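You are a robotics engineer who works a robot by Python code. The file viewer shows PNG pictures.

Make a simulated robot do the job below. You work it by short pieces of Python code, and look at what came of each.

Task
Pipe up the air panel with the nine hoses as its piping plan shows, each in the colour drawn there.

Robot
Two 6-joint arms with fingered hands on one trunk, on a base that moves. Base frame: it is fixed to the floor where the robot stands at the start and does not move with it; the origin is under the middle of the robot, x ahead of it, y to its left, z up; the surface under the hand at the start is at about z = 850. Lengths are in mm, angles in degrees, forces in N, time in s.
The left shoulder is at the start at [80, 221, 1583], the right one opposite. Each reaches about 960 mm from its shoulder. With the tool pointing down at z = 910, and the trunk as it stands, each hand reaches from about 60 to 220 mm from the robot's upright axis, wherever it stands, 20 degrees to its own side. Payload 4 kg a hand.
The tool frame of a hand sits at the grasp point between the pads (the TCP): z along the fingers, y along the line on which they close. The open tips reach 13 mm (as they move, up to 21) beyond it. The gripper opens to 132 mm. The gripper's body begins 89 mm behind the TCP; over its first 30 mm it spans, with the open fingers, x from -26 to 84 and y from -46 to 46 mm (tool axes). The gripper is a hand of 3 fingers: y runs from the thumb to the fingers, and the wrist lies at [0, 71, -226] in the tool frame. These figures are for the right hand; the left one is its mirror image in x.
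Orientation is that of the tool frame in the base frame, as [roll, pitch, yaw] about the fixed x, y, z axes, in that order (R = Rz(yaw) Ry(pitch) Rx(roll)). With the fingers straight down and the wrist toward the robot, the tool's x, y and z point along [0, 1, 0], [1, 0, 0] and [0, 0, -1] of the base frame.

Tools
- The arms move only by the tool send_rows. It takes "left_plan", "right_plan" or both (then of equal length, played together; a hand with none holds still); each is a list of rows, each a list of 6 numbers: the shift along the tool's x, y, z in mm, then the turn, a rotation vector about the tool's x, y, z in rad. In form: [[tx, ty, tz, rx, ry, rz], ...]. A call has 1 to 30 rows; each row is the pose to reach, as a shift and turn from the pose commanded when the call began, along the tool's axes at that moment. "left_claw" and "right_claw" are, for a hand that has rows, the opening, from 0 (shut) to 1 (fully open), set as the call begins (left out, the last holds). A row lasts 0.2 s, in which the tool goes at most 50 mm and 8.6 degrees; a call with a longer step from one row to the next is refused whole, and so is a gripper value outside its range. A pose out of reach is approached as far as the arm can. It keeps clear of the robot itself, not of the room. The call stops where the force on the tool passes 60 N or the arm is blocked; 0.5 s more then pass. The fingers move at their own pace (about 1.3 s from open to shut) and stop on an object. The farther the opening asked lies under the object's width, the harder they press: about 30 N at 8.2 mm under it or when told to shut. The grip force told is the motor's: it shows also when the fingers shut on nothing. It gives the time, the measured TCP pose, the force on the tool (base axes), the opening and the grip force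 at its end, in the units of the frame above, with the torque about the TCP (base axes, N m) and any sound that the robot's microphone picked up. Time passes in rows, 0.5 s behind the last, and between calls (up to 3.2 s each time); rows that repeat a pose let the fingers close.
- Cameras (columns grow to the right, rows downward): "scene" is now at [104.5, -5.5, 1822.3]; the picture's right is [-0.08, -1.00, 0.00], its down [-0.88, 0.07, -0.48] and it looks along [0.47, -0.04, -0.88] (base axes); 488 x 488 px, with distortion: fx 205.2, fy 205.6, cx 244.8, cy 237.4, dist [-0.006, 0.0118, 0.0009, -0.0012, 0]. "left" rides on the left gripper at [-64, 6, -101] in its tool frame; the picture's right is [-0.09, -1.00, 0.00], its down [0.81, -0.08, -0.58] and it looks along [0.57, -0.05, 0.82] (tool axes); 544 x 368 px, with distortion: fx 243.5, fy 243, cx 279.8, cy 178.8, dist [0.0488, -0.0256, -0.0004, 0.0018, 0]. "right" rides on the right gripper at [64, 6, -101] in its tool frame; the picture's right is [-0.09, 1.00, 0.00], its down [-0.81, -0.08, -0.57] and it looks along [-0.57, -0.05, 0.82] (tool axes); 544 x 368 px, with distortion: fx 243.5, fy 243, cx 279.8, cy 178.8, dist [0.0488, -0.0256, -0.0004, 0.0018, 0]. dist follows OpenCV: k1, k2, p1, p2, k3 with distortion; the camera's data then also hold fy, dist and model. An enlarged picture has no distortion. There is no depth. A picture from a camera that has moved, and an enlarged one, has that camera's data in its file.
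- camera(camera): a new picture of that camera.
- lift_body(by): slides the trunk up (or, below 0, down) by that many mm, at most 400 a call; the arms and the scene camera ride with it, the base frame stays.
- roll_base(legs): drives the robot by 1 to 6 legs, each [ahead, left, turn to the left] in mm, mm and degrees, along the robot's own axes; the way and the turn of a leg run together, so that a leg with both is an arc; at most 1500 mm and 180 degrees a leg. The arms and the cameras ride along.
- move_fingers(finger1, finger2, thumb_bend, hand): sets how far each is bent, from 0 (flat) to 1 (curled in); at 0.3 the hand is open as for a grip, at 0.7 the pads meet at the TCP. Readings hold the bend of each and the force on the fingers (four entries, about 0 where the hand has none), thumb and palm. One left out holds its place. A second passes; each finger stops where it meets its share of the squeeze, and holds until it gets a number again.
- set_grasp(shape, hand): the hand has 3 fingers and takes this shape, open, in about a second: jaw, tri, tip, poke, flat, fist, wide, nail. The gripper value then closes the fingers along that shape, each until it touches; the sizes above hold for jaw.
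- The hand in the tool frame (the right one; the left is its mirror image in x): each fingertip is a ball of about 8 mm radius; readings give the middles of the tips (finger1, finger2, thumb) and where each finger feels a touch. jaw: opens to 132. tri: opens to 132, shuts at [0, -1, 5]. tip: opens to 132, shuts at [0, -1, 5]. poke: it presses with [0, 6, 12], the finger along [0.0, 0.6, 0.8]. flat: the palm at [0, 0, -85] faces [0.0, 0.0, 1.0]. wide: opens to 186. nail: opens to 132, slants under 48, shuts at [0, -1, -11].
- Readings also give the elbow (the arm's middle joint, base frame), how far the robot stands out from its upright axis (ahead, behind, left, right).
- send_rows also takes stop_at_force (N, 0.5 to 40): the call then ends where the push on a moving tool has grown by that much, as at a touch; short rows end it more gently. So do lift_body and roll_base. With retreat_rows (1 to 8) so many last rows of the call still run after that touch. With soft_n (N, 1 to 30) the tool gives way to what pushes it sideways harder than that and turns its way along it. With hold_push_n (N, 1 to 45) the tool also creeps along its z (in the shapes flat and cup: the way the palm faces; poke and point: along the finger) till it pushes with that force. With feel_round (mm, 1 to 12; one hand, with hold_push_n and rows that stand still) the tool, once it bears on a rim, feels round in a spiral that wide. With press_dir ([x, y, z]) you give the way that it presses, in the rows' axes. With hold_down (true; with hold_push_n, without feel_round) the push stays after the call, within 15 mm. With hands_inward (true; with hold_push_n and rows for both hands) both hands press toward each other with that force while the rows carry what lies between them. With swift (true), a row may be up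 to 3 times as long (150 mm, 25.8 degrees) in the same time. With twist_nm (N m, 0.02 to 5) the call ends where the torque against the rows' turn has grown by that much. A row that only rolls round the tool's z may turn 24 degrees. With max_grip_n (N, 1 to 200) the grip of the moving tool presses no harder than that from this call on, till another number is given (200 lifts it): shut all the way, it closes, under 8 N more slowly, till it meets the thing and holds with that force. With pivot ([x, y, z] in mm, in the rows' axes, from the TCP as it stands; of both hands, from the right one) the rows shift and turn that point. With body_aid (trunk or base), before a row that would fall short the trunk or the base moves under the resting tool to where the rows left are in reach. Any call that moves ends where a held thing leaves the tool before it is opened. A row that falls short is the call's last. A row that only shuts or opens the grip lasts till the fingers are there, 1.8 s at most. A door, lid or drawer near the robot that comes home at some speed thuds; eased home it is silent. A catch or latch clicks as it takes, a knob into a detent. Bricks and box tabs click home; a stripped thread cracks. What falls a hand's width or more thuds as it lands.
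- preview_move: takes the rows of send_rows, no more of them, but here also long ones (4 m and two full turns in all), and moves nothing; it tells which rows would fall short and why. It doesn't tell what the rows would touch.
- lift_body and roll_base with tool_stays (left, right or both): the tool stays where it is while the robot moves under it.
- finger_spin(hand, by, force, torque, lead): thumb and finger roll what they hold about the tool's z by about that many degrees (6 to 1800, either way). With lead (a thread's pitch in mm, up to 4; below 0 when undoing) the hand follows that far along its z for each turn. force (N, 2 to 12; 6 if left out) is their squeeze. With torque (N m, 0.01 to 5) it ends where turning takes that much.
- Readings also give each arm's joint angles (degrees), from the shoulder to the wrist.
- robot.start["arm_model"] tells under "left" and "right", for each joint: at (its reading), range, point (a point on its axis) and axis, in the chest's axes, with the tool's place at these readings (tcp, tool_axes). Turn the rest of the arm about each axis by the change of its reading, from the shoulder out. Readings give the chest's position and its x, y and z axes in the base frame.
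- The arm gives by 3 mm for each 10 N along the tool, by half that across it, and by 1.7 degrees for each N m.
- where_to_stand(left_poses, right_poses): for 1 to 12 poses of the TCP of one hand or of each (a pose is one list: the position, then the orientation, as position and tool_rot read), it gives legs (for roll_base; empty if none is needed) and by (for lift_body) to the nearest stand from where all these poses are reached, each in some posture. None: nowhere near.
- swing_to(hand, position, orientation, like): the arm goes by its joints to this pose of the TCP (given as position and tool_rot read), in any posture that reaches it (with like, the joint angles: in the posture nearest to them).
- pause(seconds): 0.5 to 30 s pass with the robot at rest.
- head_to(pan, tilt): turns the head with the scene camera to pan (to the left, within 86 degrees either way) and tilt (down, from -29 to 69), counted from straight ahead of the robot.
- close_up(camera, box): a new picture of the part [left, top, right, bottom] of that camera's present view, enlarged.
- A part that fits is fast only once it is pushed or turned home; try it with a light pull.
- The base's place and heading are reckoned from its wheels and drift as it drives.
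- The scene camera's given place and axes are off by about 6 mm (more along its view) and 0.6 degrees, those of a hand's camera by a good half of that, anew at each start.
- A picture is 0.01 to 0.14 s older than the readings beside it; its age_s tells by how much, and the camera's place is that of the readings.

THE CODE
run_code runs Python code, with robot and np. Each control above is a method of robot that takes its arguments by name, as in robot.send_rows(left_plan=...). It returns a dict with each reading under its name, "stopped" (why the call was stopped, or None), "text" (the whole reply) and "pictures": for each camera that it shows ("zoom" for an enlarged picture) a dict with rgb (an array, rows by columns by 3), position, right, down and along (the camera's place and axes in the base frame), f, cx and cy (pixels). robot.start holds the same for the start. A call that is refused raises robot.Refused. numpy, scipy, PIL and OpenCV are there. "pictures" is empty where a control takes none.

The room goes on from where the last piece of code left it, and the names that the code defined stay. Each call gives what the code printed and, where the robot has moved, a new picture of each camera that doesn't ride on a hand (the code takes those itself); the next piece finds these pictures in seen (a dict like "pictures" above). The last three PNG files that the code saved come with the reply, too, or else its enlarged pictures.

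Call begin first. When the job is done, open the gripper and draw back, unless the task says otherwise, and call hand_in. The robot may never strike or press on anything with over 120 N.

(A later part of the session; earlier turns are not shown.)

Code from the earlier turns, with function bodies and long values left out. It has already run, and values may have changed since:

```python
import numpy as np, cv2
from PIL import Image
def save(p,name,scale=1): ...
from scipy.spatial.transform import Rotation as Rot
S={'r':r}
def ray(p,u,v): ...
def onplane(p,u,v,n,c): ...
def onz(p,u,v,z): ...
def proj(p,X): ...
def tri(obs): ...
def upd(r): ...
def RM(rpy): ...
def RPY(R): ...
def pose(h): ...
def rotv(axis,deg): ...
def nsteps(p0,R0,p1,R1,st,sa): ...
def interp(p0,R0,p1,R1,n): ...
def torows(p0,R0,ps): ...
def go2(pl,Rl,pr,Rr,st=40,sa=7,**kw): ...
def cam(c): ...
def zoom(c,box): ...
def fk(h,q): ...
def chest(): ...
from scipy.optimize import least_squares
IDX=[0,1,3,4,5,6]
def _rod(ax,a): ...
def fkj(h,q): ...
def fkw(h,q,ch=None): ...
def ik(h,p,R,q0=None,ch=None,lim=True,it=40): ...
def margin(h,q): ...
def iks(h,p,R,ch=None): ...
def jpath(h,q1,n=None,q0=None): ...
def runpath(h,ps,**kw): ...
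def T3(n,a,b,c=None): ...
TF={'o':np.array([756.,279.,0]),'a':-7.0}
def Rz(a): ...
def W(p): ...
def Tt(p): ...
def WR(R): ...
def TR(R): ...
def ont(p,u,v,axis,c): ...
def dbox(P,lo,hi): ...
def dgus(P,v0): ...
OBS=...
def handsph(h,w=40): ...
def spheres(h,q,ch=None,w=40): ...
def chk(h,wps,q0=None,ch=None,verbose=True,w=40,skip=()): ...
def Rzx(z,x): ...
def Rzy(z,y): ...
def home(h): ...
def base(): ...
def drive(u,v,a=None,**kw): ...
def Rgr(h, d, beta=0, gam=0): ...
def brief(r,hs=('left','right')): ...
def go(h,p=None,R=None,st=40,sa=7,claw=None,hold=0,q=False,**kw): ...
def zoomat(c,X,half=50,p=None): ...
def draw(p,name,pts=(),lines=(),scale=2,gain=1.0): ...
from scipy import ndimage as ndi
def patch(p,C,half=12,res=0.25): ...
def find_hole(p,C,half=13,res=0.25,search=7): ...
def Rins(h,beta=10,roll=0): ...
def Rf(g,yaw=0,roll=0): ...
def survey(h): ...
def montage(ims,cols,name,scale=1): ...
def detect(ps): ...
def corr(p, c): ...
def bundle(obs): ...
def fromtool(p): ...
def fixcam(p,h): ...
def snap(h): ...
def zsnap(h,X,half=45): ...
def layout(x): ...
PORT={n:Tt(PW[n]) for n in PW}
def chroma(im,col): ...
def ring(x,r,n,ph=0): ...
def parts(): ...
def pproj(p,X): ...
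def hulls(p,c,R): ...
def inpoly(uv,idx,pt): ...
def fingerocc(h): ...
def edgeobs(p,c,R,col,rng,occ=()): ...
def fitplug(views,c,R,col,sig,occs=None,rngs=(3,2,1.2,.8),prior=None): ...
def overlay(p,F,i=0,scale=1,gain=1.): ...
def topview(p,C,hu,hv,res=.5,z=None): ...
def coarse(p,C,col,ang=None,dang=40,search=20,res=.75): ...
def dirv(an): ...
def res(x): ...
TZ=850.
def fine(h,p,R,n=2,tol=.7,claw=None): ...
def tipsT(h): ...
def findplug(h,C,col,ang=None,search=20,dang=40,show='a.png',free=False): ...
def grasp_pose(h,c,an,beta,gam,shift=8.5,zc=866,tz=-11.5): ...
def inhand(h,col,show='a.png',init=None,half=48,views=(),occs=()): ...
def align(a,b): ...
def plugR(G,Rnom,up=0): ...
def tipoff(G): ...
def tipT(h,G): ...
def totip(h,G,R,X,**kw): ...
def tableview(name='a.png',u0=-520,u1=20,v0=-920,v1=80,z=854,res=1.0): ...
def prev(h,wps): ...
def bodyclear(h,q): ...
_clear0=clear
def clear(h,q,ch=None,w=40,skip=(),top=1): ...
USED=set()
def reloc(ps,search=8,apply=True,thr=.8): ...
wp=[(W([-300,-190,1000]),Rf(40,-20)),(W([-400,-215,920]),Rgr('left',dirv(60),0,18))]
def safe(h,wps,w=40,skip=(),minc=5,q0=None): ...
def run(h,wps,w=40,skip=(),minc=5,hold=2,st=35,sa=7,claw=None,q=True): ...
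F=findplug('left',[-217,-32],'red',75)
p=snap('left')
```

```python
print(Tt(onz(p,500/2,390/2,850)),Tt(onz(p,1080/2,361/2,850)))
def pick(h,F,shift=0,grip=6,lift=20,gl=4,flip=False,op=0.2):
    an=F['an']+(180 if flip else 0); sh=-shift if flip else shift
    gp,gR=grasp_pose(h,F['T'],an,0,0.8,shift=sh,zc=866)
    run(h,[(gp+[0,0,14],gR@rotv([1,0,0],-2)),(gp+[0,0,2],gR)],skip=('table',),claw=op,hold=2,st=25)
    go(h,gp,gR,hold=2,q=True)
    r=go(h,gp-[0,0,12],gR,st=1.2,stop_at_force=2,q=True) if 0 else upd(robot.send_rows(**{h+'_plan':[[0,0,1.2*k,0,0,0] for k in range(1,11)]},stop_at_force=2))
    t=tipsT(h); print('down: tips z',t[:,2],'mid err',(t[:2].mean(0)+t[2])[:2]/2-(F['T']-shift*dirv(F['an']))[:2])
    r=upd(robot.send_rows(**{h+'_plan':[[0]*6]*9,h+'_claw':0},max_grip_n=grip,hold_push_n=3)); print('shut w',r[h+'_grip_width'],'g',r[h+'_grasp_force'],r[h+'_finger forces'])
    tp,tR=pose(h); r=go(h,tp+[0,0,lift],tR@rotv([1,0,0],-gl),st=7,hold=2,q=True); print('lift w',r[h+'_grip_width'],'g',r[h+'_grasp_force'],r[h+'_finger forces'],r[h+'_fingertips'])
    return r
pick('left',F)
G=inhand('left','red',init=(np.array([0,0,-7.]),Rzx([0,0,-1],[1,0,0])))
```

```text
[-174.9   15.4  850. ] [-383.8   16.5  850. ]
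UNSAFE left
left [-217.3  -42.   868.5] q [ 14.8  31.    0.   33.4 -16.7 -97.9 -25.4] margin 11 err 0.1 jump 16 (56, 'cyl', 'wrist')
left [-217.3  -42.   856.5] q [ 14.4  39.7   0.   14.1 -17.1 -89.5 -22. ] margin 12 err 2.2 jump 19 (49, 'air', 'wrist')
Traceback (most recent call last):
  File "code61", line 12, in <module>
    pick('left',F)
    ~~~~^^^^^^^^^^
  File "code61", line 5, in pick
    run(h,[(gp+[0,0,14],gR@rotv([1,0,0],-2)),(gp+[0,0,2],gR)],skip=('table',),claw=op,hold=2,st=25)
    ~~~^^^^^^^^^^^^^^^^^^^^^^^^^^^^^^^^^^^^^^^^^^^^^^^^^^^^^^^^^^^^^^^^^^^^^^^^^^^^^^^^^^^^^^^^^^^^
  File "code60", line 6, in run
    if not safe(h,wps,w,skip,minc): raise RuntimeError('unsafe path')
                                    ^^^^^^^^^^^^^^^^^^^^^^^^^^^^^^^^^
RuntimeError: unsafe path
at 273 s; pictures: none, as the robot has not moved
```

```python
def qual(h,q):
    return min(margin(h,q),(q[3]-15)*.6,bodyclear(h,q)*.8+3,abs(q[5])-8)
def evalposes(h,wps,ch,q0=None):
    q=np.array(S['r'][h+'_joint angles'] if q0 is None else q0,float); m=99
    for p,R in wps:
        q[3]=max(q[3],30); q,e=ik(h,p,R,q,ch,lim=False); m=min(m,qual(h,q) if e<1 else -30-e)
    return m
def trunk_for(items,want=8,lo=1250,v=True):
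    c,C=chest(); res=[]
    for z in np.arange(1582,lo,-15):
        ch=(np.array([c[0],c[1],z]),C); res.append((min(evalposes(h,w,ch) for h,w in items),z))
    cur=min(evalposes(h,w,(c,C)) for h,w in items); best=max(res)
    if cur>=min(want,best[0]-1): return 0
    good=[r for r in res if r[0]>=min(want+4,best[0]-.5)]; m,z=min(good,key=lambda r:abs(r[1]-c[2]))
    if v: print('trunk %.0f -> %.0f (quality %.0f -> %.0f)'%(c[2],z,cur,m))
    return float(z-c[2])
def trunk(dz,stay='both'):
    if abs(dz)<1: return
    r=upd(robot.lift_body(by=dz,**({'tool_stays':stay} if stay else {})))
    if r['stopped']: brief(r)
gp,gR=grasp_pose('left',F['T'],F['an'],0,0.8,shift=0,zc=860)
ep,eR=grasp_pose('left',[-230,62,0],90,0,5,shift=0,zc=870)
dz=trunk_for([('left',[pose('left'),(gp,gR),(gp+[0,0,20],gR@rotv([1,0,0],-4)),(ep,eR)])]); trunk(dz); brief(S['r'])
pick('left',F)
G=inhand('left','red',init=(np.array([0,0,-7.]),Rzx([0,0,-1],[1,0,0])))
```

```text
trunk 1581 -> 1552 (quality -42 -> 3)
left T [-222.2  -40.5  905.2] F [ 0.7 -0.4 -1.3] w 39.1 g 0.0 q [  17   18    0   66  -17 -112  -33]
right T [-193.8 -588.1 1040.6] F [ 0.4 -0.2  0.9] w 33.0 g 0.0 q [ 12  -6   0 106  20 -85 -52]
down: tips z [860.8 861.4 861.6] mid err [1.6 0.1]
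shut w 12.4 g 4.6 [1.8, 1.9, 0.0, 0.0, 4.8, 0.1]
lift w 10.9 g 5.6 [1.4, 1.3, 0.0, 0.0, 2.3, 0.0] [[-11.7, 13.6, -11.9], [11.5, 12.2, -11.7], [0.2, -13.0, -13.5]]
inhand c [-1.2 -0.7 -4. ] beta -1.1 yaw 1.1 roll 3 n 61 27 med 0.04 sd [0.4 0.2 0.5 2.  0.7 0.3]
at 283 s; pictures: scene, a.png
```

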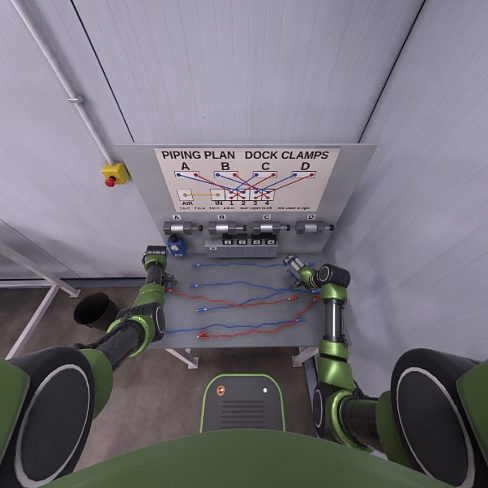

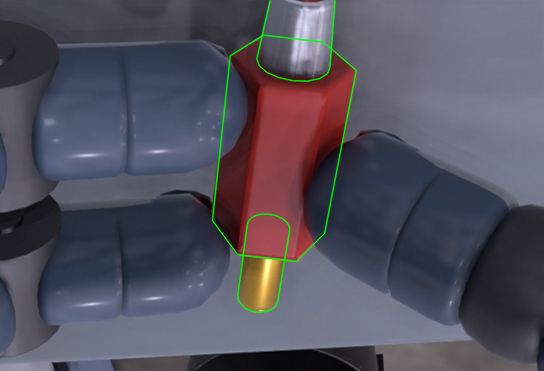

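```python
OBS['table']=lambda P:dbox(P,[-465,-860,TZ-70],[191,16,TZ])
def toplug(G,R,X): return W(X)-R@G['ct']
eR=Rgr('left',dirv(90),0,6)
run('left',[(toplug(G,eR,[-235,30,872]),eR),(toplug(G,eR,[-240,64,865]),eR),(toplug(G,eR,[-240,64,855]),eR)],skip=('table',),st=12,q=False)
s1=zsnap('left',pose('left')[0],80)
r=upd(robot.send_rows(left_plan=[[0]*6]*8,left_claw=0.3))
s2=zsnap('left',pose('left')[0],80); montage([s1['rgb'],s2['rgb']],2,'a.png')
```

```text
left T [-239.9   65.5  849.5] F [-0.  -0.6 -0.2] w 8.8 g 5.7 q [ 29  31   0  36 -15 -98 -26]
  stopped: None ['left_mean force: [0.25, 0.06, -0.53]', 'left_touch: [[-8.8, 7.7, -3.4], [8.5, 7.0, -5.1], [0.4, -5.9, -9.0]]', 'right_mean force: [-0.28, 0.09, -0.1]']
at 289 s; pictures: scene, a.png
```

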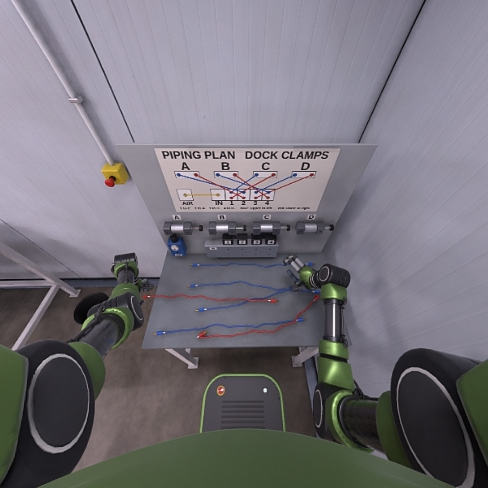

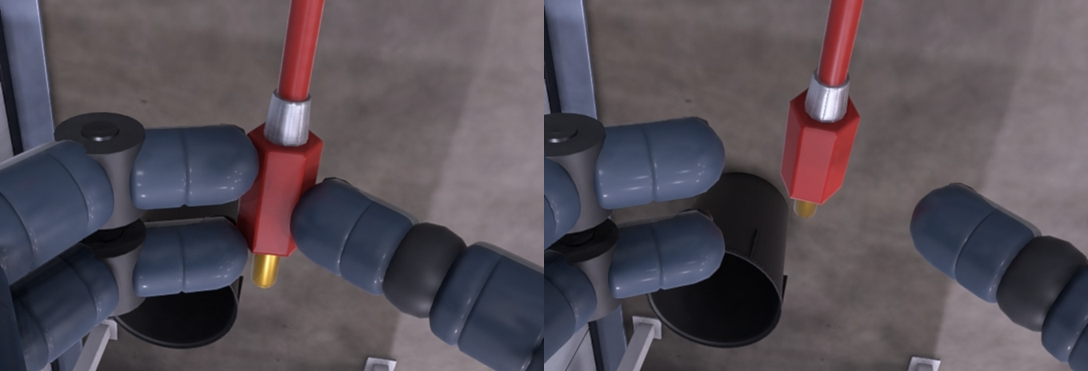

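```python
def blob(p,X,col,rad=35):
    ppm=p['f']/((X-p['position'])@p['along']); ch=chroma(p['rgb'],col); m=(ch>(.45 if col=='blue' else .3)).astype(np.uint8)
    d=cv2.distanceTransform(m,cv2.DIST_L2,5); uv=pproj(p,X)[0]; Y,Xx=np.mgrid[:m.shape[0],:m.shape[1]]; d=d*(np.hypot(Xx-uv[0],Y-uv[1])<rad*ppm)
    if d.max()<3.8*ppm: return None
    lab,n=ndi.label(d>.75*d.max()); k=lab.flat[d.argmax()]; w=(lab==k)
    return Xx[w].mean(),Y[w].mean()
def Rplug(an,pitch,roll=0): return WR(Rz(an)@rotv([0,1,0],pitch)@rotv([1,0,0],roll))
def fit_free(views,occs,X0,col,ans,pitches,show='a.png',rad=35):
    bl=[blob(v,X0,col,rad) for v in views]
    X,e=tri([(v,*b) for v,b in zip(views,bl) if b]); best=None; cands=[]
    for an in ans:
      for pt in pitches:
        for ro in(0,30):
            f=fitplug(views,X,Rplug(an,pt,ro),col,[8,8,8,30,25,25],occs,rngs=(4,3,2))
            if f: f['score']=f['n']/(.15+f['med']); cands.append(f)
    cands.sort(key=lambda f:-f['score'])
    for f0 in cands[:3]:
      for ro in(0,30):
        f=fitplug(views,f0['c'],f0['R']@rotv([1,0,0],ro),col,[8,8,8,30,25,25],occs,rngs=(2,1.5,1.2,.8))
        if f:
            f['score']=f['n']/(.1+f['med'])
            if best is None or f['score']>best['score']: best=f
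    F=best; F['T']=Tt(F['c']); a=TR(F['R'])[:,0]; F['e']=RPY(TR(F['R'])); F['an']=float(np.degrees(np.arctan2(a[1],a[0]))); F['pitch']=float(np.degrees(np.arcsin(-a[2])))
    print('free plug',F['T'],'an %.1f pitch %.1f roll %.0f'%(F['an'],F['pitch'],F['e'][0]),'n',F['n'],F['npin'],'med %.2f'%F['med'],'tri',e)
    if show: montage([overlay(v,F) for v in views],len(views),show)
    return F
run('left',[(W([-240,60,885]),Rgr('left',dirv(90),0,20))],skip=('table',))
upd(robot.set_grasp(shape='jaw',hand='left')); upd(robot.send_rows(left_plan=[[0]*6]*3,left_claw=0.5))
X0=W([-242,58,843]); v1=zsnap('left',X0,55); o1=fingerocc('left')
run('left',[(W([-240,75,875]),Rgr('left',dirv(90),-20,30))],skip=('table',),hold=3)
v2=zsnap('left',X0,55); o2=fingerocc('left')
F=fit_free([v1,v2],[o1,o2],X0,'red',[90],[10,30])
```

```text
free plug [-241.    60.2  844.3] an 84.1 pitch 21.6 roll 70 n 163 42 med 0.21 tri [0.25, 0.25]
at 295 s; pictures: scene, a.png
```

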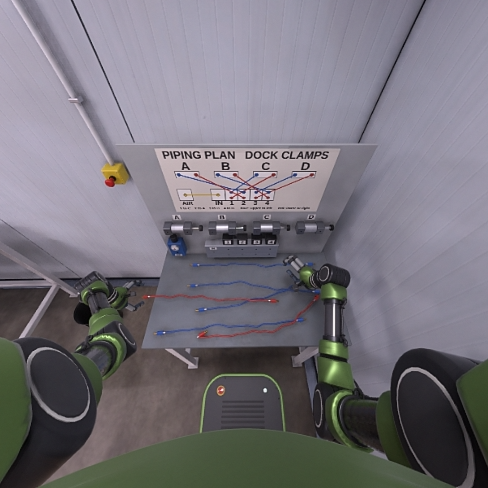

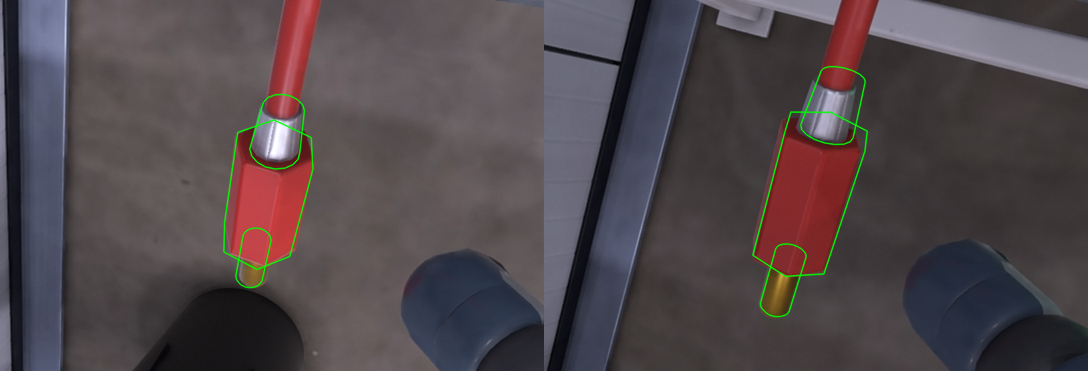

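```python
def fitplug(views,c,R,col,sig,occs=None,rngs=(3,2,1.2,.8),sv=0.8):
    c0,R0=np.array(c,float),R.copy(); nv=len(views); x=np.zeros(6+3*(nv-1)); sig=np.r_[np.array(sig,float),np.full(3*(nv-1),sv*1.4)]
    def ps(x): return c0+R0@x[:3],R0@Rot.from_rotvec(np.radians([0,x[4],x[5]])).as_matrix()@_rod(np.array([1.,0,0]),np.radians(x[3]))
    def off(x,i): return 0 if i==0 else x[3+3*i:6+3*i]
    for rg in rngs:
        c,R=ps(x); O=[edgeobs(p,c+off(x,i),R,col,rg,occs[i] if occs else ()) for i,p in enumerate(views)]
        A=[(i,p,np.array([o[0] for o in ob]),np.array([o[1] for o in ob]),np.array([o[2] for o in ob]),ob[0][3]) for i,(p,ob) in enumerate(zip(views,O)) if ob]
        if not A: return None
        def res(x):
            c,R=ps(x); r=np.concatenate([((pproj(p,c+off(x,i)+X@R.T)-t)*n).sum(1)/ppm/.25 for i,p,X,n,t,ppm in A])
            return np.r_[np.sign(r)*np.sqrt(np.log1p(r*r)),x/sig]
        s=least_squares(res,x,x_scale=np.r_[1,1,1,5,5,5,np.ones(3*(nv-1))],max_nfev=15); x=s.x
    r=res(x)[:-len(x)]*.25; c,R=ps(x); cov=np.linalg.inv(s.jac.T@s.jac)
    return dict(c=c,R=R,n=len(r),npin=sum(o[4]=='pin' for ob in O for o in ob),med=float(np.median(np.abs(r))),sd=np.sqrt(np.diag(cov))[:6],O=O,offs=[off(x,i) for i in range(nv)])
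def overlay(p,F,i=0,scale=1,gain=1.):
    im=cv2.resize(np.clip(np.asarray(p['rgb'])*gain,0,255).astype(np.uint8),None,fx=scale,fy=scale,interpolation=cv2.INTER_CUBIC)
    for k,(uv,idx,V) in hulls(p,F['c']+(F['offs'][i] if 'offs' in F else 0),F['R']).items():
        cv2.polylines(im,[np.round(((uv[idx]+.5)*scale-.5)*16).astype(np.int32)],True,(0,255,0),1,cv2.LINE_AA,4)
    return im
F=fit_free([v1,v2],[o1,o2],X0,'red',[90],[10,30],show=None); montage([overlay(v,F,i) for i,v in enumerate([v1,v2])],2,'a.png'); print(F['offs'])
def jawposes(h,F,beta=15,shift=8.5,zb=4.7):
    s=1 if h=='left' else -1; a=F['R'][:,0]; out=[]
    for k in range(6):
        n=F['R']@rotv([1,0,0],30+60*k)@np.array([0,1.,0]); perp=np.cross(s*a,n)
        R=Rzy(perp*np.cos(np.radians(beta))+a*np.sin(np.radians(beta)),n); out.append((F['c']-shift*a-R@np.array([0,-.5,zb]),R))
    return out
for p_,R_ in jawposes('left',F):
    q,e=ik('left',p_,R_,lim=False); print(TR(R_)[:,2],TR(R_)[:,1],q,round(e,1),round(qual('left',q)),clear('left',q))
```

```text
free plug [-240.    63.6  836.1] an 85.7 pitch 18.5 roll 6 n 173 54 med 0.11 tri [0.25, 0.25]
[0, array([ 1.6, -1.7, -0.4])]
[0.6 0.4 0.7] [-0.8  0.2  0.6] [  35.    15.1    0.     5.8  161.   -75.9 -142.9] 149.0 -5 (-38, 'table', 'wrist')
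[ 1.   0.1 -0.2] [0.1 0.3 0.9] [ 48.7   2.2   0.   51.3  56.1 -41.5 -70.3] 0.0 22 (-15, 'table', 'palm')
[ 0.4 -0.1 -0.9] [0.9 0.1 0.4] [ 33.7  18.2   0.   55.7  -4.9 -91.  -31. ] 0.0 24 (21, 'table', 'tip')
[-0.6  0.  -0.8] [ 0.8 -0.2 -0.6] [  20.    42.2    0.    13.9  -28.9 -119.5  -30.7] 132.5 -5 (41, 'table', 'tip')
[-0.9  0.3  0. ] [-0.1 -0.3 -0.9] [  12.8   38.4    0.     8.4  -20.5 -155.5  -17.6] 361.5 -41 (70, 'air', 'wrist')
[-0.4  0.6  0.8] [-0.9 -0.1 -0.4] [  15.8   22.     0.     2.9  196.7 -109.3 -138.4] 285.6 -33 (-16, 'table', 'wrist')
at 295 s; pictures: a.png
```

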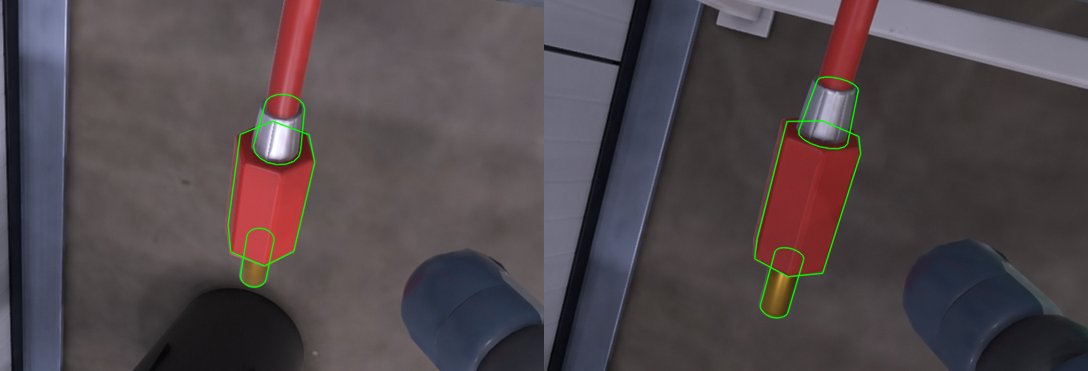

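```python
CLIP=dict(red=.5,blue=.75,yellow=.5,brass=.5)
_edgeobs0=edgeobs
def edgeobs(p,c,R,col,rng,occ=()):
    if 'clipped_'+col not in p:
        for k in(col,'brass'): p['ch_'+k]=cv2.GaussianBlur(np.minimum(chroma(p['rgb'],k),CLIP[k]),(0,0),0.7)
        p['clipped_'+col]=1
    return _edgeobs0(p,c,R,col,rng,occ)
run('left',[(W([-240,65,880]),Rgr('left',dirv(90),0,50))],skip=('table',),hold=3)
v3=zsnap('left',X0,55); o3=fingerocc('left')
for vs,os_ in(([v1],[o1]),([v2],[o2]),([v3],[o3])):
    f=max([fitplug(vs,W([-241,60,843]),Rplug(85,20,ro),'red',[8,8,8,30,25,25],os_) for ro in(0,20,40)],key=lambda f:f['n']/(.1+f['med'])); print(Tt(f['c']),RPY(TR(f['R'])),f['n'],f['med'])
F=fit_free([v1,v2,v3],[o1,o2,o3],X0,'red',[90],[10,30],show=None); montage([overlay(v,F,i) for i,v in enumerate([v1,v2,v3])],3,'a.png'); print(F['offs'])
```

```text
[-241.    60.9  842.1] [ 2.2 21.3 85.9] 85 0.05356402507988781
[-238.9   61.7  838.9] [58.2 20.2 85.6] 101 0.060314694918306565
[-240.3   62.1  840.6] [ 2.5 19.9 85.8] 89 0.04547575576838666
free plug [-240.8   61.4  841. ] an 85.6 pitch 20.5 roll 61 n 281 71 med 0.07 tri [0.35, 1.08, 0.94]
[0, array([ 1.3, -0.3, -0.1]), array([0.1, 0.3, 0.1])]
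at 296 s; pictures: scene, a.png
```

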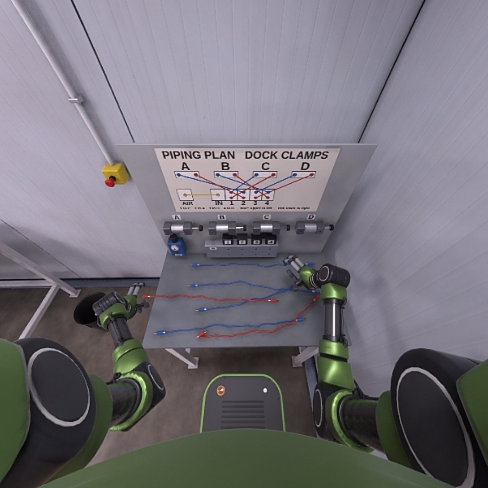

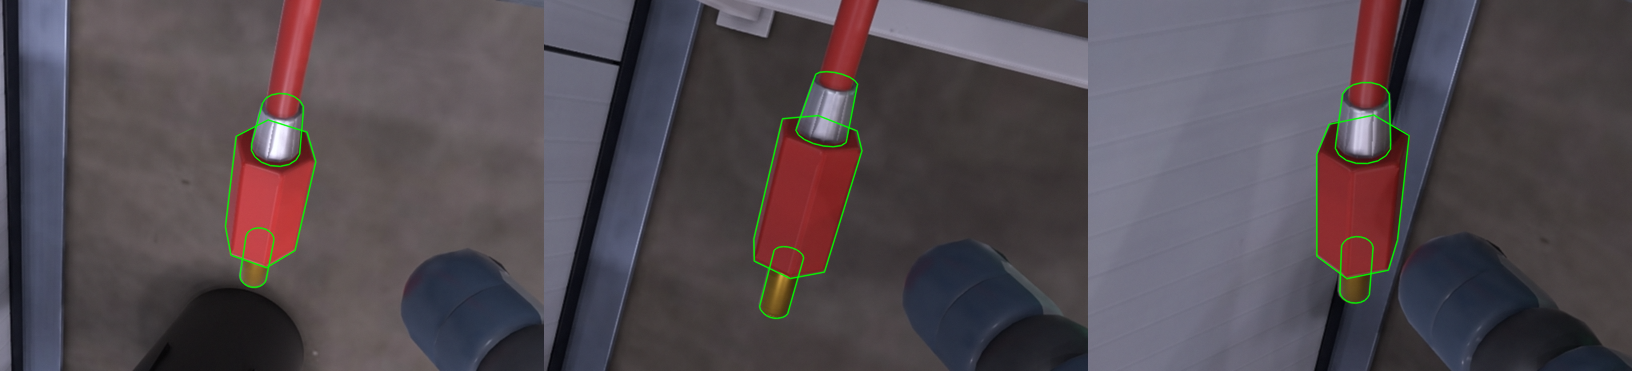

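```python
def bestjaw(h,F,**kw):
    out=[]
    for p_,R_ in jawposes(h,F,**kw):
        q,e=ik(h,p_,R_,lim=False)
        if e<1: out.append((min(qual(h,q),clear(h,q,w=25)[0],15)-R_[2,2],p_,R_))
    out.sort(key=lambda o:-o[0]); return out[0][1:]
def nudge(h,p,R,tol=.6,n=3):
    # rows are relative to the commanded pose; repeat on the measured error
    for i in range(n):
        p0,R0=pose(h)
        if np.linalg.norm(p0-p)<tol and np.degrees(Rot.from_matrix(R0.T@R).magnitude())<.6: break
        go(h,p,R,st=6,hold=2,q=True)
gp,gR=bestjaw('left',F); print(TR(gR))
run('left',[(gp-gR[:,2]*25,gR)],claw=0.28,st=20); run('left',[(gp,gR)],st=8,hold=3)
z=zsnap('left',F['c'],48); f=fitplug([z],F['c'],F['R'],'red',[1.5,1.5,1.5,3,2,2],[fingerocc('left')]); print(Tt(f['c']),RPY(TR(f['R'])),f['n'],f['med'])
gp,gR=bestjaw('left',f); print('move',gp-pose('left')[0]); nudge('left',gp,gR,n=1)
r=upd(robot.send_rows(left_plan=[[0]*6]*10,left_claw=0,max_grip_n=30)); brief(r,('left',)); print(r['left_fingertips'],r['left_finger forces'])
tp,tR=pose('left'); G=inhand('left','red',init=(tR.T@(f['c']-tp),tR.T@f['R']))
```

```text
[[-0.   0.9  0.5]
 [ 1.   0.1 -0.1]
 [-0.1  0.4 -0.9]]
[-238.8   60.9  841.3] [61.8 20.4 86.1] 82 0.06730383915843768
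move [-0.4 -1.2  2.3]
left T [-240.6   52.2  849.2] F [-0.5 -0.6 -0.5] w 9.0 g 29.7 q [ 36  15   0  61  -1 -91 -32]
  stopped: None ['left_mean force: [0.23, -0.1, 0.09]', 'left_touch: [[-11.3, 5.3, 2.9], [11.3, 8.1, 5.7], [0.5, -6.9, 2.2]]', 'right_mean force: [0.06, 0.02, -0.12]']
[[-11.8, 10.5, 5.1], [11.8, 12.7, 5.3], [-0.5, -12.9, 3.5]] [12.0, 15.0, 0.0, 0.1, 29.3, 0.0]
inhand c [8.5 0.5 5.5] beta 14.5 yaw -1.6 roll 35 n 53 17 med 0.05 sd [0.9 0.7 0.1 1.7 0.3 0.6]
at 304 s; pictures: scene, a.png
```

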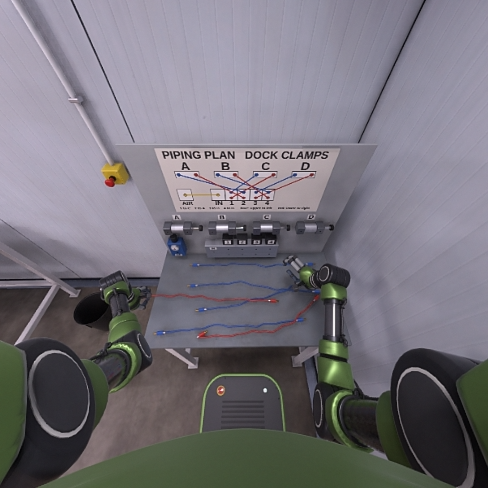

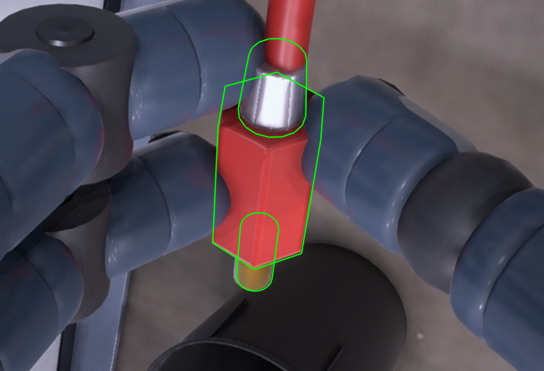

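```python
PARK={'left':lambda:(W([-260,-70,1120]),Rf(65)),'right':lambda:(W([-260,-750,1120]),Rf(65))}
run('right',[PARK['right']()])
R=plugR(G,Rins('left',15)); X=PORT['L2']+[-25,0,0]
wp=[(W([-240,50,920]),Rgr('left',dirv(85),0,30)),(W([-260,-120,1040]),Rgr('left',dirv(60),15,30)),(W([-200,-330,1020]),Rgr('left',dirv(15),20,10)),(W(X+[-30,0,25])-R@tipoff(G),R),(W(X)-R@tipoff(G),R)]
trunk(trunk_for([('left',wp)])); chk('left',wp,w=14)
```

```text
left [-240.   50.  920.] q [ 33.4   9.1   0.   80.7  -6.2 -97.8 -37.8] margin 17 err 0.0 jump 7 (29, 'table', 'tip')
left [-260. -120. 1040.] q [   7.    -6.3    0.   117.1  -19.1 -109.3  -41.3] margin 6 err 0.0 jump 5 (66, 'table', 'tip')
left [-200. -330. 1020.] q [ -26.     9.6    0.    95.   -36.9 -108.5  -53.5] margin 5 err 0.0 jump 5 (130, 'mani', 'tip')
left [-135.2 -402.6  934.1] q [-30.9  30.1   0.   49.9 -40.7 -91.6 -51.3] margin 9 err 0.1 jump 10 (68, 'mani', 'tip')
left [-105.2 -402.6  909.1] q [-29.3  42.6   0.   22.8 -41.8 -79.6 -42.8] margin 21 err 0.1 jump 17 (38, 'mani', 'tip')
at 306 s; pictures: scene
```

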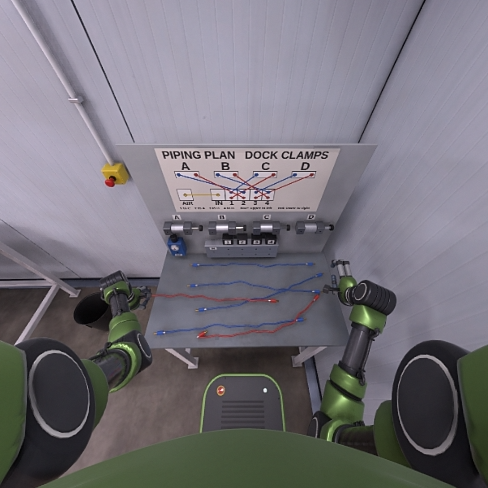

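```python
run('left',wp[:4],w=14,st=25,q=False)
fin=(W(PORT['L2']+[18,0,0])-R@tipoff(G),R); trunk(trunk_for([('left',[wp[3],fin])],want=16))
run('left',[(W(PORT['L2']+[-10,0,0])-R@tipoff(G),R)],w=14,st=12,hold=3,q=False)
def look(h,col,G,port,show='a.png'):
    G=inhand(h,col,init=(G['ct'],G['Rt']),half=55,show=None); z=G['z']; t=tipT(h,G)
    f=find_hole(z,PORT[port],half=9,search=2.4) 
    im=overlay(z,G); uv=pproj(z,W(PORT[port]+ring(0,4,24))); cv2.polylines(im,[np.round(uv*16).astype(np.int32)],True,(255,255,0),1,cv2.LINE_AA,4)
    if show: Image.fromarray(im).save(show)
    a=TR(G['R'])[:,0]; print('tip-port',t-PORT[port],'dir deg',np.degrees(a[1:]),'hole',f and (f[0]-PORT[port],round(f[1],2))); G['im']=im
    return G,f
G,f=look('left','red',G,'L2')
```

```text
left T [-136.  -401.9  935.1] F [ 0.3  0.3 -0.7] w 9.1 g 30.3 q [-31  29   0  53 -40 -93 -52]
  stopped: None ['left_mean force: [0.1, -0.44, -0.55]', 'left_touch: [[-11.5, 4.9, 2.8], [11.3, 7.8, 4.6], [-0.1, -5.6, 3.0]]', 'right_mean force: [-0.1, 0.03, 0.01]']
trunk 1552 -> 1477 (quality -62 -> 12)
left T [ -89.1 -404.   907.1] F [ 0.1  0.4 -0.5] w 9.2 g 29.9 q [-29  35   0  50 -41 -94 -56]
  stopped: None ['left_mean force: [0.27, -0.31, -0.97]', 'left_touch: [[-10.8, 4.7, 2.5], [11.4, 7.8, 5.0], [-0.2, -6.0, 2.7]]', 'right_mean force: [-0.1, 0.11, 0.06]']
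inhand c [8.6 0.7 6.3] beta 16.0 yaw -1.3 roll 34 n 49 16 med 0.04 sd [1.2 0.9 0.1 1.6 0.3 0.6]
tip-port [-8.6 -2.1 -3.3] dir deg [-0.6 -1.4] hole (array([ 0. , -1.2, -1. ]), 0.8)
at 316 s; pictures: scene, a.png
```

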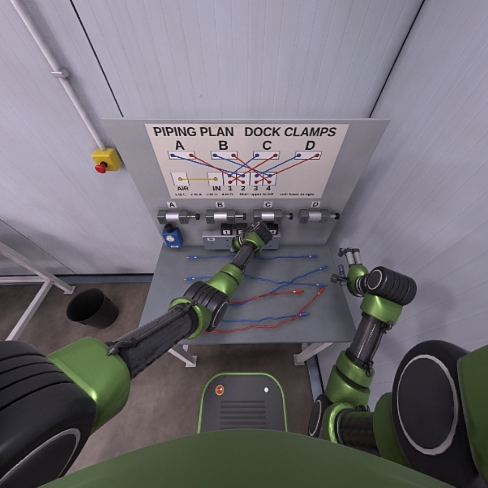

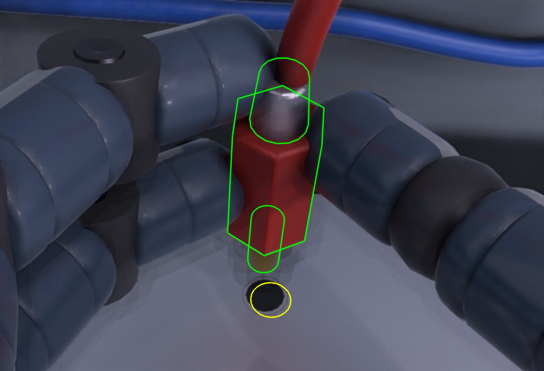

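```python
def rel(h,d,n=None,st=3,hold=2,**kw):
    tp,tR=pose(h); dt=tR.T@(Rz(TF['a'])@np.array(d,float)); n=n or max(1,int(np.ceil(np.linalg.norm(d)/st)))
    rows=[list(map(float,np.r_[dt*k/n,0,0,0])) for k in range(1,n+1)]; rows+=[rows[-1]]*hold
    return upd(robot.send_rows(**{h+'_plan':rows},**kw))
hX=f[0]; d=hX-tipT('left',G); rel('left',[d[0]-5,d[1],d[2]])
G,f=look('left','red',G,'L2',show='b.png')
if f and f[1]>.7: hX=f[0]
d=hX-tipT('left',G); print(d); rel('left',[0,d[1],d[2]])
r=rel('left',[22,0,0],st=1,hold=0,stop_at_force=4); brief(r,('left',)); print('tip-hole',tipT('left',G)-hX)
G2,f=look('left','red',G,'L2')
```

```text
inhand c [9.7 0.7 7.5] beta 15.3 yaw -2.1 roll 33 n 50 17 med 0.06 sd [0.9 0.7 0.1 1.6 0.3 0.7]
tip-port [-3.8 -1.2 -0.9] dir deg [ 0.1 -0.6] hole (array([ 0. , -1.6,  1.1]), 0.78)
[ 3.8 -0.4  2. ]
left T [ -77.6 -401.8  910.1] F [-0.9 -0.6 -0.5] w 9.3 g 29.6 q [-28  38   0  46 -41 -92 -56]
  stopped: stopped in row 13 (left hand): the force on the tool changed by as much as was asked; the commanded pose now lies on the row's line, as far along as the tool got ['left_touch: [[-11.1, 5.4, 3.1], [11.1, 8.0, 5.1], [-0.3, -5.9, 3.8]]', "stopped in row 13 (left hand): the force on the tool changed by as much as was asked; the commanded pose now lies on the row's line, as far along as the tool got"]
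tip-hole [ 4.3  2.2 -2.2]
inhand c [10.1  0.7  6.8] beta 23.3 yaw -1.9 roll 33 n 43 11 med 0.06 sd [1.4 1.  0.1 1.6 0.3 0.6]
tip-port [ 4.2  0.5 -4.1] dir deg [ 0.1 -9. ] hole (array([ 0. , -0.3,  0.6]), 0.51)
at 324 s; pictures: scene, b.png, a.png
```

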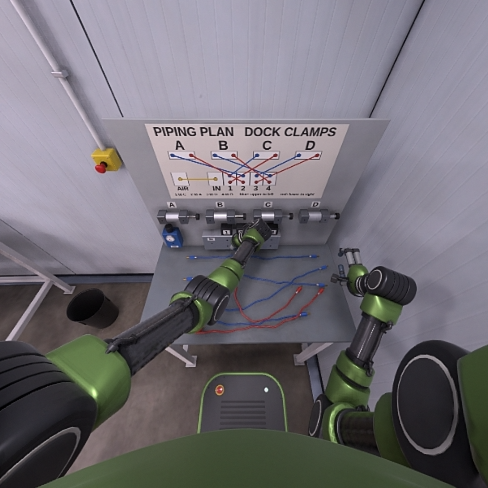

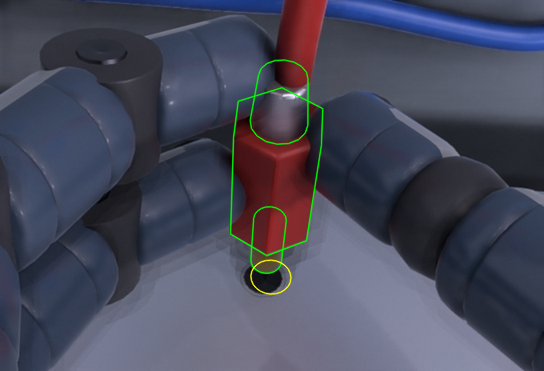

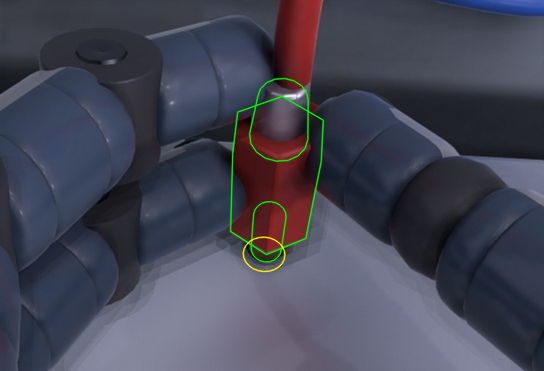

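```python
print(S['r']['left_fingertips'])
r=rel('left',[0,0,-2.5],hold=4); brief(r,('left',)); print(r['left_fingertips'])
z1=zsnap('left',W(PORT['L2'])-Rz(TF['a'])[:,0]*20,45)
Rs=WR(Rzy([0.15,1,-.12],[0,0,1]))
wp=[(W([-220,-700,1030]),Rf(75,50)),(W([-110,-600,935]),Rs)]
chk('right',wp); run('right',wp,claw=.3,hold=3)
z2=zsnap('right',W(PORT['L2']),35); montage([z1['rgb'],z2['rgb']],2,'a.png',1.3)
```

```text
[[-11.8, 10.5, 5.1], [11.8, 12.7, 5.3], [-0.6, -11.2, 2.5]]
left T [ -77.9 -402.9  909.3] F [-0.4  0.7  1.2] w 9.3 g 30.3 q [-28  38   0  46 -41 -92 -56]
  stopped: None ['left_mean force: [-1.26, 0.88, 0.84]', 'left_touch: [[-11.3, 4.2, 2.4], [11.3, 8.4, 5.3], [0.5, -6.5, 2.1]]', 'right_mean force: [0.13, -0.01, -0.14]']
[[-11.8, 10.5, 5.1], [11.8, 12.7, 5.3], [-0.6, -11.2, 2.5]]
right [-220. -700. 1030.] q [ 34.5   2.7   0.  102.1  35.3 -99.6 -77.8] margin 11 err 0.0 jump 5 (-23, 'wallR', 'wrist')
right [-110. -600.  935.] q [  18.8   40.7    0.    22.6   43.3  -78.  -116.4] margin 17 err 0.0 jump 23 (-21, 'wallR', 'wrist')
UNSAFE right
right [-220. -700. 1030.] q [ 34.5   2.7   0.  102.1  35.3 -99.6 -77.8] margin 11 err 0.0 jump 5 (-23, 'wallR', 'wrist')
right [-110. -600.  935.] q [  18.8   40.7    0.    22.6   43.3  -78.  -116.4] margin 17 err 0.0 jump 23 (-21, 'wallR', 'wrist')
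Traceback (most recent call last):
  File "code71", line 6, in <module>
    chk('right',wp); run('right',wp,claw=.3,hold=3)
                     ~~~^^^^^^^^^^^^^^^^^^^^^^^^^^^
  File "code60", line 6, in run
    if not safe(h,wps,w,skip,minc): raise RuntimeError('unsafe path')
                                    ^^^^^^^^^^^^^^^^^^^^^^^^^^^^^^^^^
RuntimeError: unsafe path
at 325 s; pictures: scene, 353_zoom.png
```

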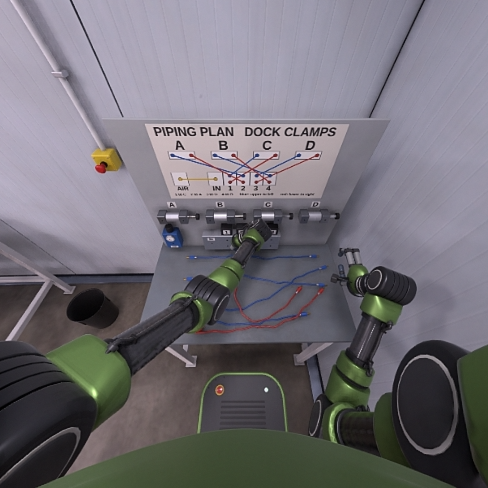

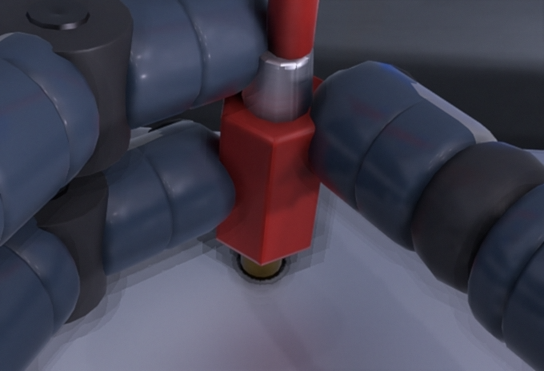

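```python
def meanF(r,h):
    import re
    m=re.search(h+r'_mean force: \[(.*?)\]',r['text'])
    return (np.array([float(a) for a in m.group(1).split(',')]) if m else np.array(r[h+'_ft_force']))@Rz(TF['a'])
def extra(r): 
    known=set(robot.start.keys()); return [l for l in r['text'].split('\n') if l.split(':')[0] not in known and not any(s in l for s in('joints allow','_touch','mean force'))]
for i in range(12):
    r=rel('left',[1.5,0,0],hold=3); f_=meanF(r,'left'); print(i,tipT('left',G)-hX,f_,r['left_finger forces'],extra(r))
    if f_[0]<-18 or abs(f_[1])>6 or abs(f_[2])>6: break
z1=zsnap('left',W(PORT['L2'])-Rz(TF['a'])[:,0]*15,45); save(z1,'a.png',1.5)
```

```text
0 [ 4.2  1.2 -2.7] [-2.9  0.4  1. ] [11.5, 15.9, 0.0, 0.0, 30.5, 0.0] []
1 [ 7.3  0.4 -3.4] [-5.1  0.5  2.1] [11.9, 16.3, 0.0, 0.0, 31.0, 0.1] []
2 [ 8.2  0.2 -3.1] [-4.2  0.9  1.8] [11.9, 15.5, 0.1, 0.0, 31.3, 0.1] []
3 [ 7.3 -0.3 -2.1] [-6.6  0.9  1.5] [12.0, 15.9, 0.0, 0.0, 31.4, 0.0] []
4 [ 8.8  0.8 -4.2] [-8.9  1.3  2.7] [11.9, 16.2, 0.0, 0.0, 32.1, 0.0] []
5 [ 9.8  1.2 -3.8] [-11.3   1.2   2.9] [12.1, 16.6, 0.1, 0.0, 32.1, 0.0] []
6 [10.2  1.4 -4. ] [-13.    0.9   2.4] [12.3, 17.0, 0.1, 0.0, 32.4, 0.0] []
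7 [12.   1.5 -2.9] [-15.8   0.6   3.4] [12.4, 17.2, 0.1, 0.0, 32.6, 0.1] []
8 [14.7  0.4 -4.2] [-14.1   2.1   3.4] [12.2, 16.4, 0.1, 0.0, 33.5, 0.0] ['heard: snap']
9 [15.2  0.6 -4.1] [-14.6   1.8   3.7] [12.2, 16.9, 0.1, 0.0, 33.2, 0.0] []
10 [15.9  0.7 -3.2] [-16.9   1.3   4. ] [12.3, 17.0, 0.0, 0.0, 33.2, 0.0] []
11 [16.1  0.9 -3.2] [-19.6   1.5   4.4] [12.3, 17.2, 0.0, 0.0, 33.2, 0.0] []
at 336 s; pictures: scene, a.png
```

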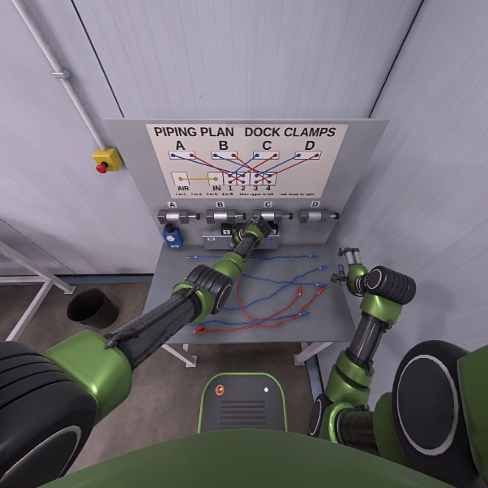

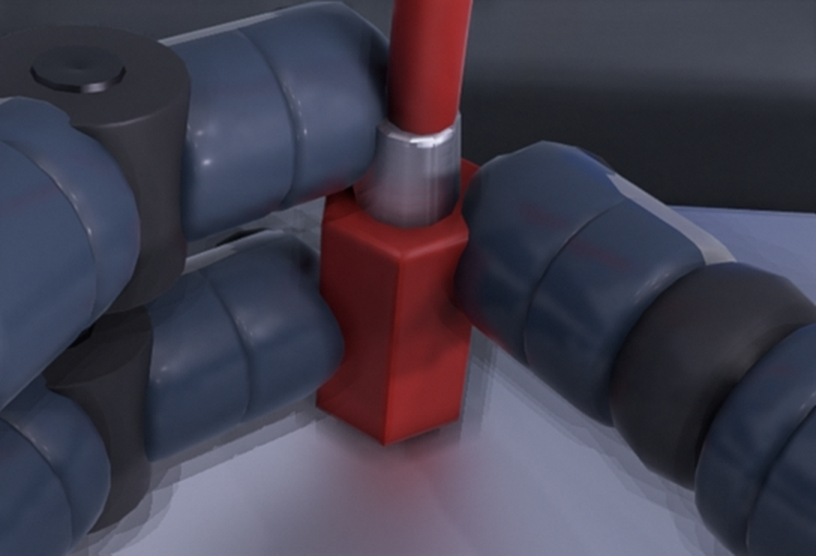

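```python
for i in range(8):
    r=rel('left',[-1.8,0,0],hold=3); f_=meanF(r,'left'); print(i,tipT('left',G)-hX,f_,extra(r))
    if f_[0]>3: break
rel('left',[1,0,0],hold=1)
r=upd(robot.send_rows(left_plan=[[0]*6]*3,left_claw=0.24))
rel('left',[-15,0,35],st=8); USED.add('L2')
z1=zsnap('left',W(PORT['L2'])-Rz(TF['a'])[:,0]*15,45)
f=max([fitplug([z1],W(PORT['L2']+[-13,0,0]),Rplug(0,0,ro),'red',[3,3,3,30,5,5],[fingerocc('left')]) for ro in(0,30)],key=lambda f:f['n']/(.1+f['med'])); print(Tt(f['c'])-PORT['L2'],RPY(TR(f['R'])))
save(z1,'a.png',1.5)
```

```text
0 [16.   0.9 -3.1] [-18.9   1.4   4.1] []
1 [15.9  0.8 -2.9] [-14.9   2.5   3.7] []
2 [15.8  0.7 -2.7] [-12.    2.9   3.1] []
3 [15.6  0.8 -2.5] [-7.2  1.   2.2] []
4 [14.1 -0.4 -3.1] [-2.2  1.6  0.9] []
5 [13.9 -0.5 -2.8] [ 2.4  2.8 -0.2] []
6 [13.7 -0.6 -2.7] [5.3 2.6 0.4] []
[-14.4  -1.6   1.1] [-26.2   1.8   0.7]
at 346 s; pictures: scene, a.png
```

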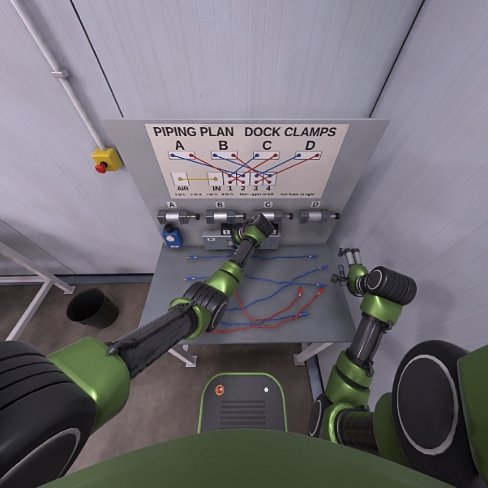

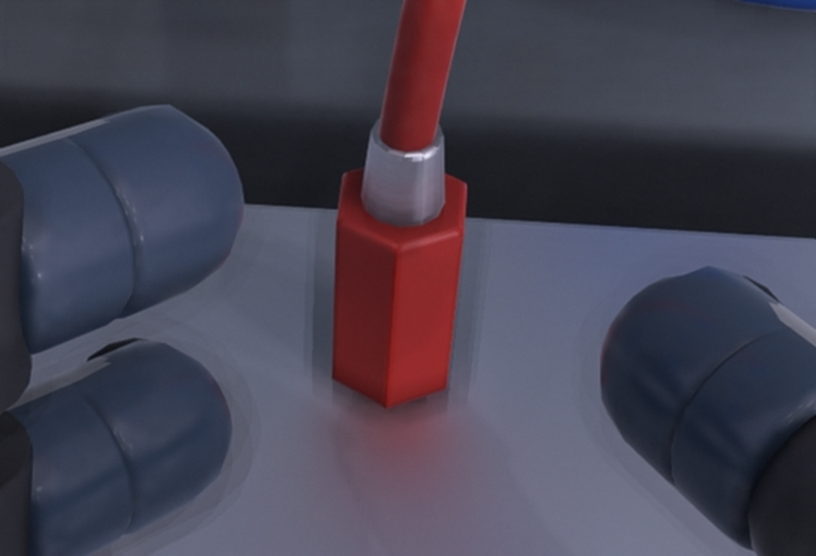

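```python
run('left',[(W([-170,-380,1010]),Rgr('left',dirv(10),30,10))])
trunk(1582-chest()[0][2],stay=None)
run('left',[(W([-230,-200,1100]),Rf(60,-30)),(W([-220,-20,1120]),Rf(65,10))])
run('right',[(W([-200,-790,1150]),Rf(70,0))])
tableview()
```

```text
at 356 s; pictures: scene, a.png
```

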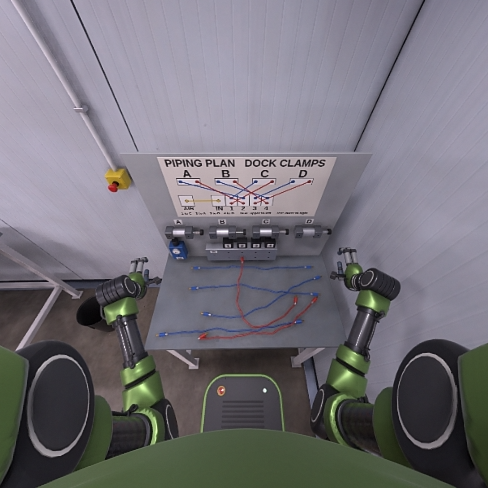

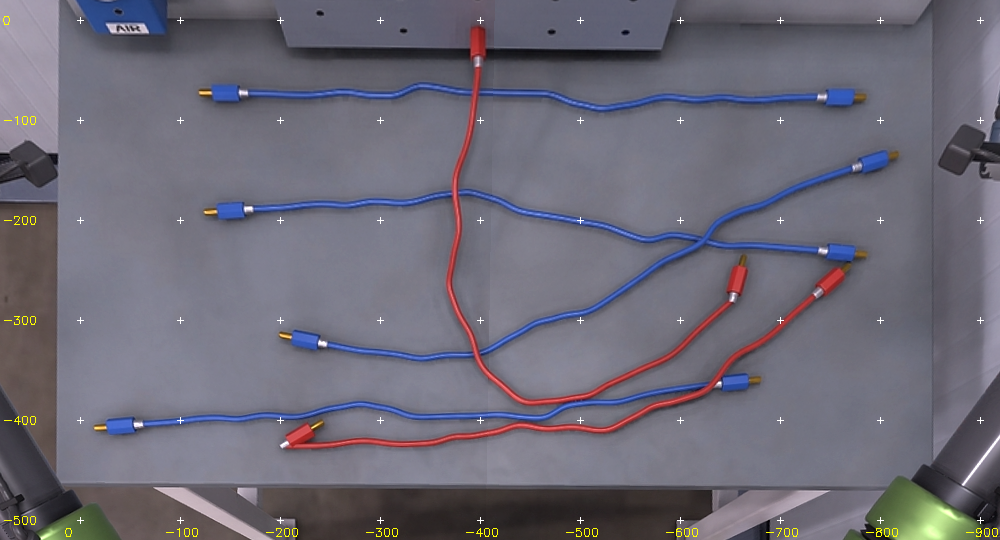

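```python
def Rhang(h,hd,beta=15):
    s=1 if h=='left' else -1
    z=dirv(hd)*np.cos(np.radians(beta))+np.array([0,0,-1])*np.sin(np.radians(beta))
    return WR(Rzx(z,[0,0,-s]))
c_,C_=chest()
for X in([-500,-150,836],[-500,-300,836],[-500,-450,836],[-500,-600,836],[-300,50,836]):
  for hd in(-75,-50,-25,0,25,50):
    row=[]
    for cz in(1582,1480,1380,1280):
        ch=(np.array([c_[0],c_[1],cz]),C_); R=Rhang('left',hd); best=None
        for q0 in([30,-20,0,70,60,-50,20],[0,-20,0,70,-60,-50,110],[0,-20,0,70,0,-30,80]):
            q,e=ik('left',W(X),R,q0,ch,lim=False)
            if e<1:
                sc=min(qual('left',q),clear('left',q,ch,w=25)[0])
                if best is None or sc>best[0]: best=(round(sc),cz,np.round(q[IDX]).astype(int).tolist())
        if best: row.append(best)
    if row and max(row)[0]>0: print(X,hd,[r[0] for r in row],max(row))
```

```text
[-500, -150, 836] -25 [8, -16, -30, -40] (8, 1582, [93, 1, 29, 23, -107, -69])
[-500, -150, 836] 0 [16, 17, 3, -38] (17, 1480, [-60, -49, 80, 26, 50, 87])
[-500, -150, 836] 25 [15, 15, 8, -3] (15, 1582, [-1, -27, 45, -16, 61, 105])
[-500, -150, 836] 50 [8, 7, -39, -34] (8, 1582, [71, -29, 43, 115, -72, -67])
[-500, -300, 836] -50 [6, -5, -89, -145] (6, 1582, [52, -10, 41, 38, -103, -61])
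[-500, -300, 836] -25 [12, 12, 11, 1] (12, 1582, [-79, -25, 46, 17, 58, 94])
[-500, -300, 836] 25 [12, -53, -37, -22] (12, 1582, [67, -30, 35, -83, 78, 105])
[-500, -300, 836] 50 [8, 8, 8] (8, 1480, [-97, -10, 69, 109, 98, 44])
[-500, -450, 836] -50 [6, 6, 6, 6] (6, 1582, [-36, -13, 43, 117, -62, -53])
[-500, -450, 836] -25 [12, 12, 12, 12] (12, 1582, [-92, -10, 42, 35, 52, 82])
[-500, -450, 836] 0 [-80, -48, 2, 2] (2, 1380, [-105, -23, 98, 95, 63, 21])
[-500, -450, 836] 25 [6, 6, 6] (6, 1480, [-101, -1, 60, 98, 81, 40])
[-500, -450, 836] 50 [8, 8, 8] (8, 1480, [-94, 16, 36, 108, 94, 49])
[-500, -600, 836] -50 [6, 6, 6] (6, 1480, [-69, -13, 72, 132, -28, -40])
[-500, -600, 836] -25 [-62, 12, 12] (12, 1380, [-90, -15, 92, 89, 25, 16])
[-500, -600, 836] 0 [9, 9, 9] (9, 1480, [-98, 8, 49, 82, 57, 42])
[-500, -600, 836] 25 [10, 10] (10, 1380, [-97, 15, 58, 99, 79, 25])
[-500, -600, 836] 50 [8] (8, 1280, [-92, 27, 58, 103, 101, 18])
at 356 s; pictures: none, as the robot has not moved
```

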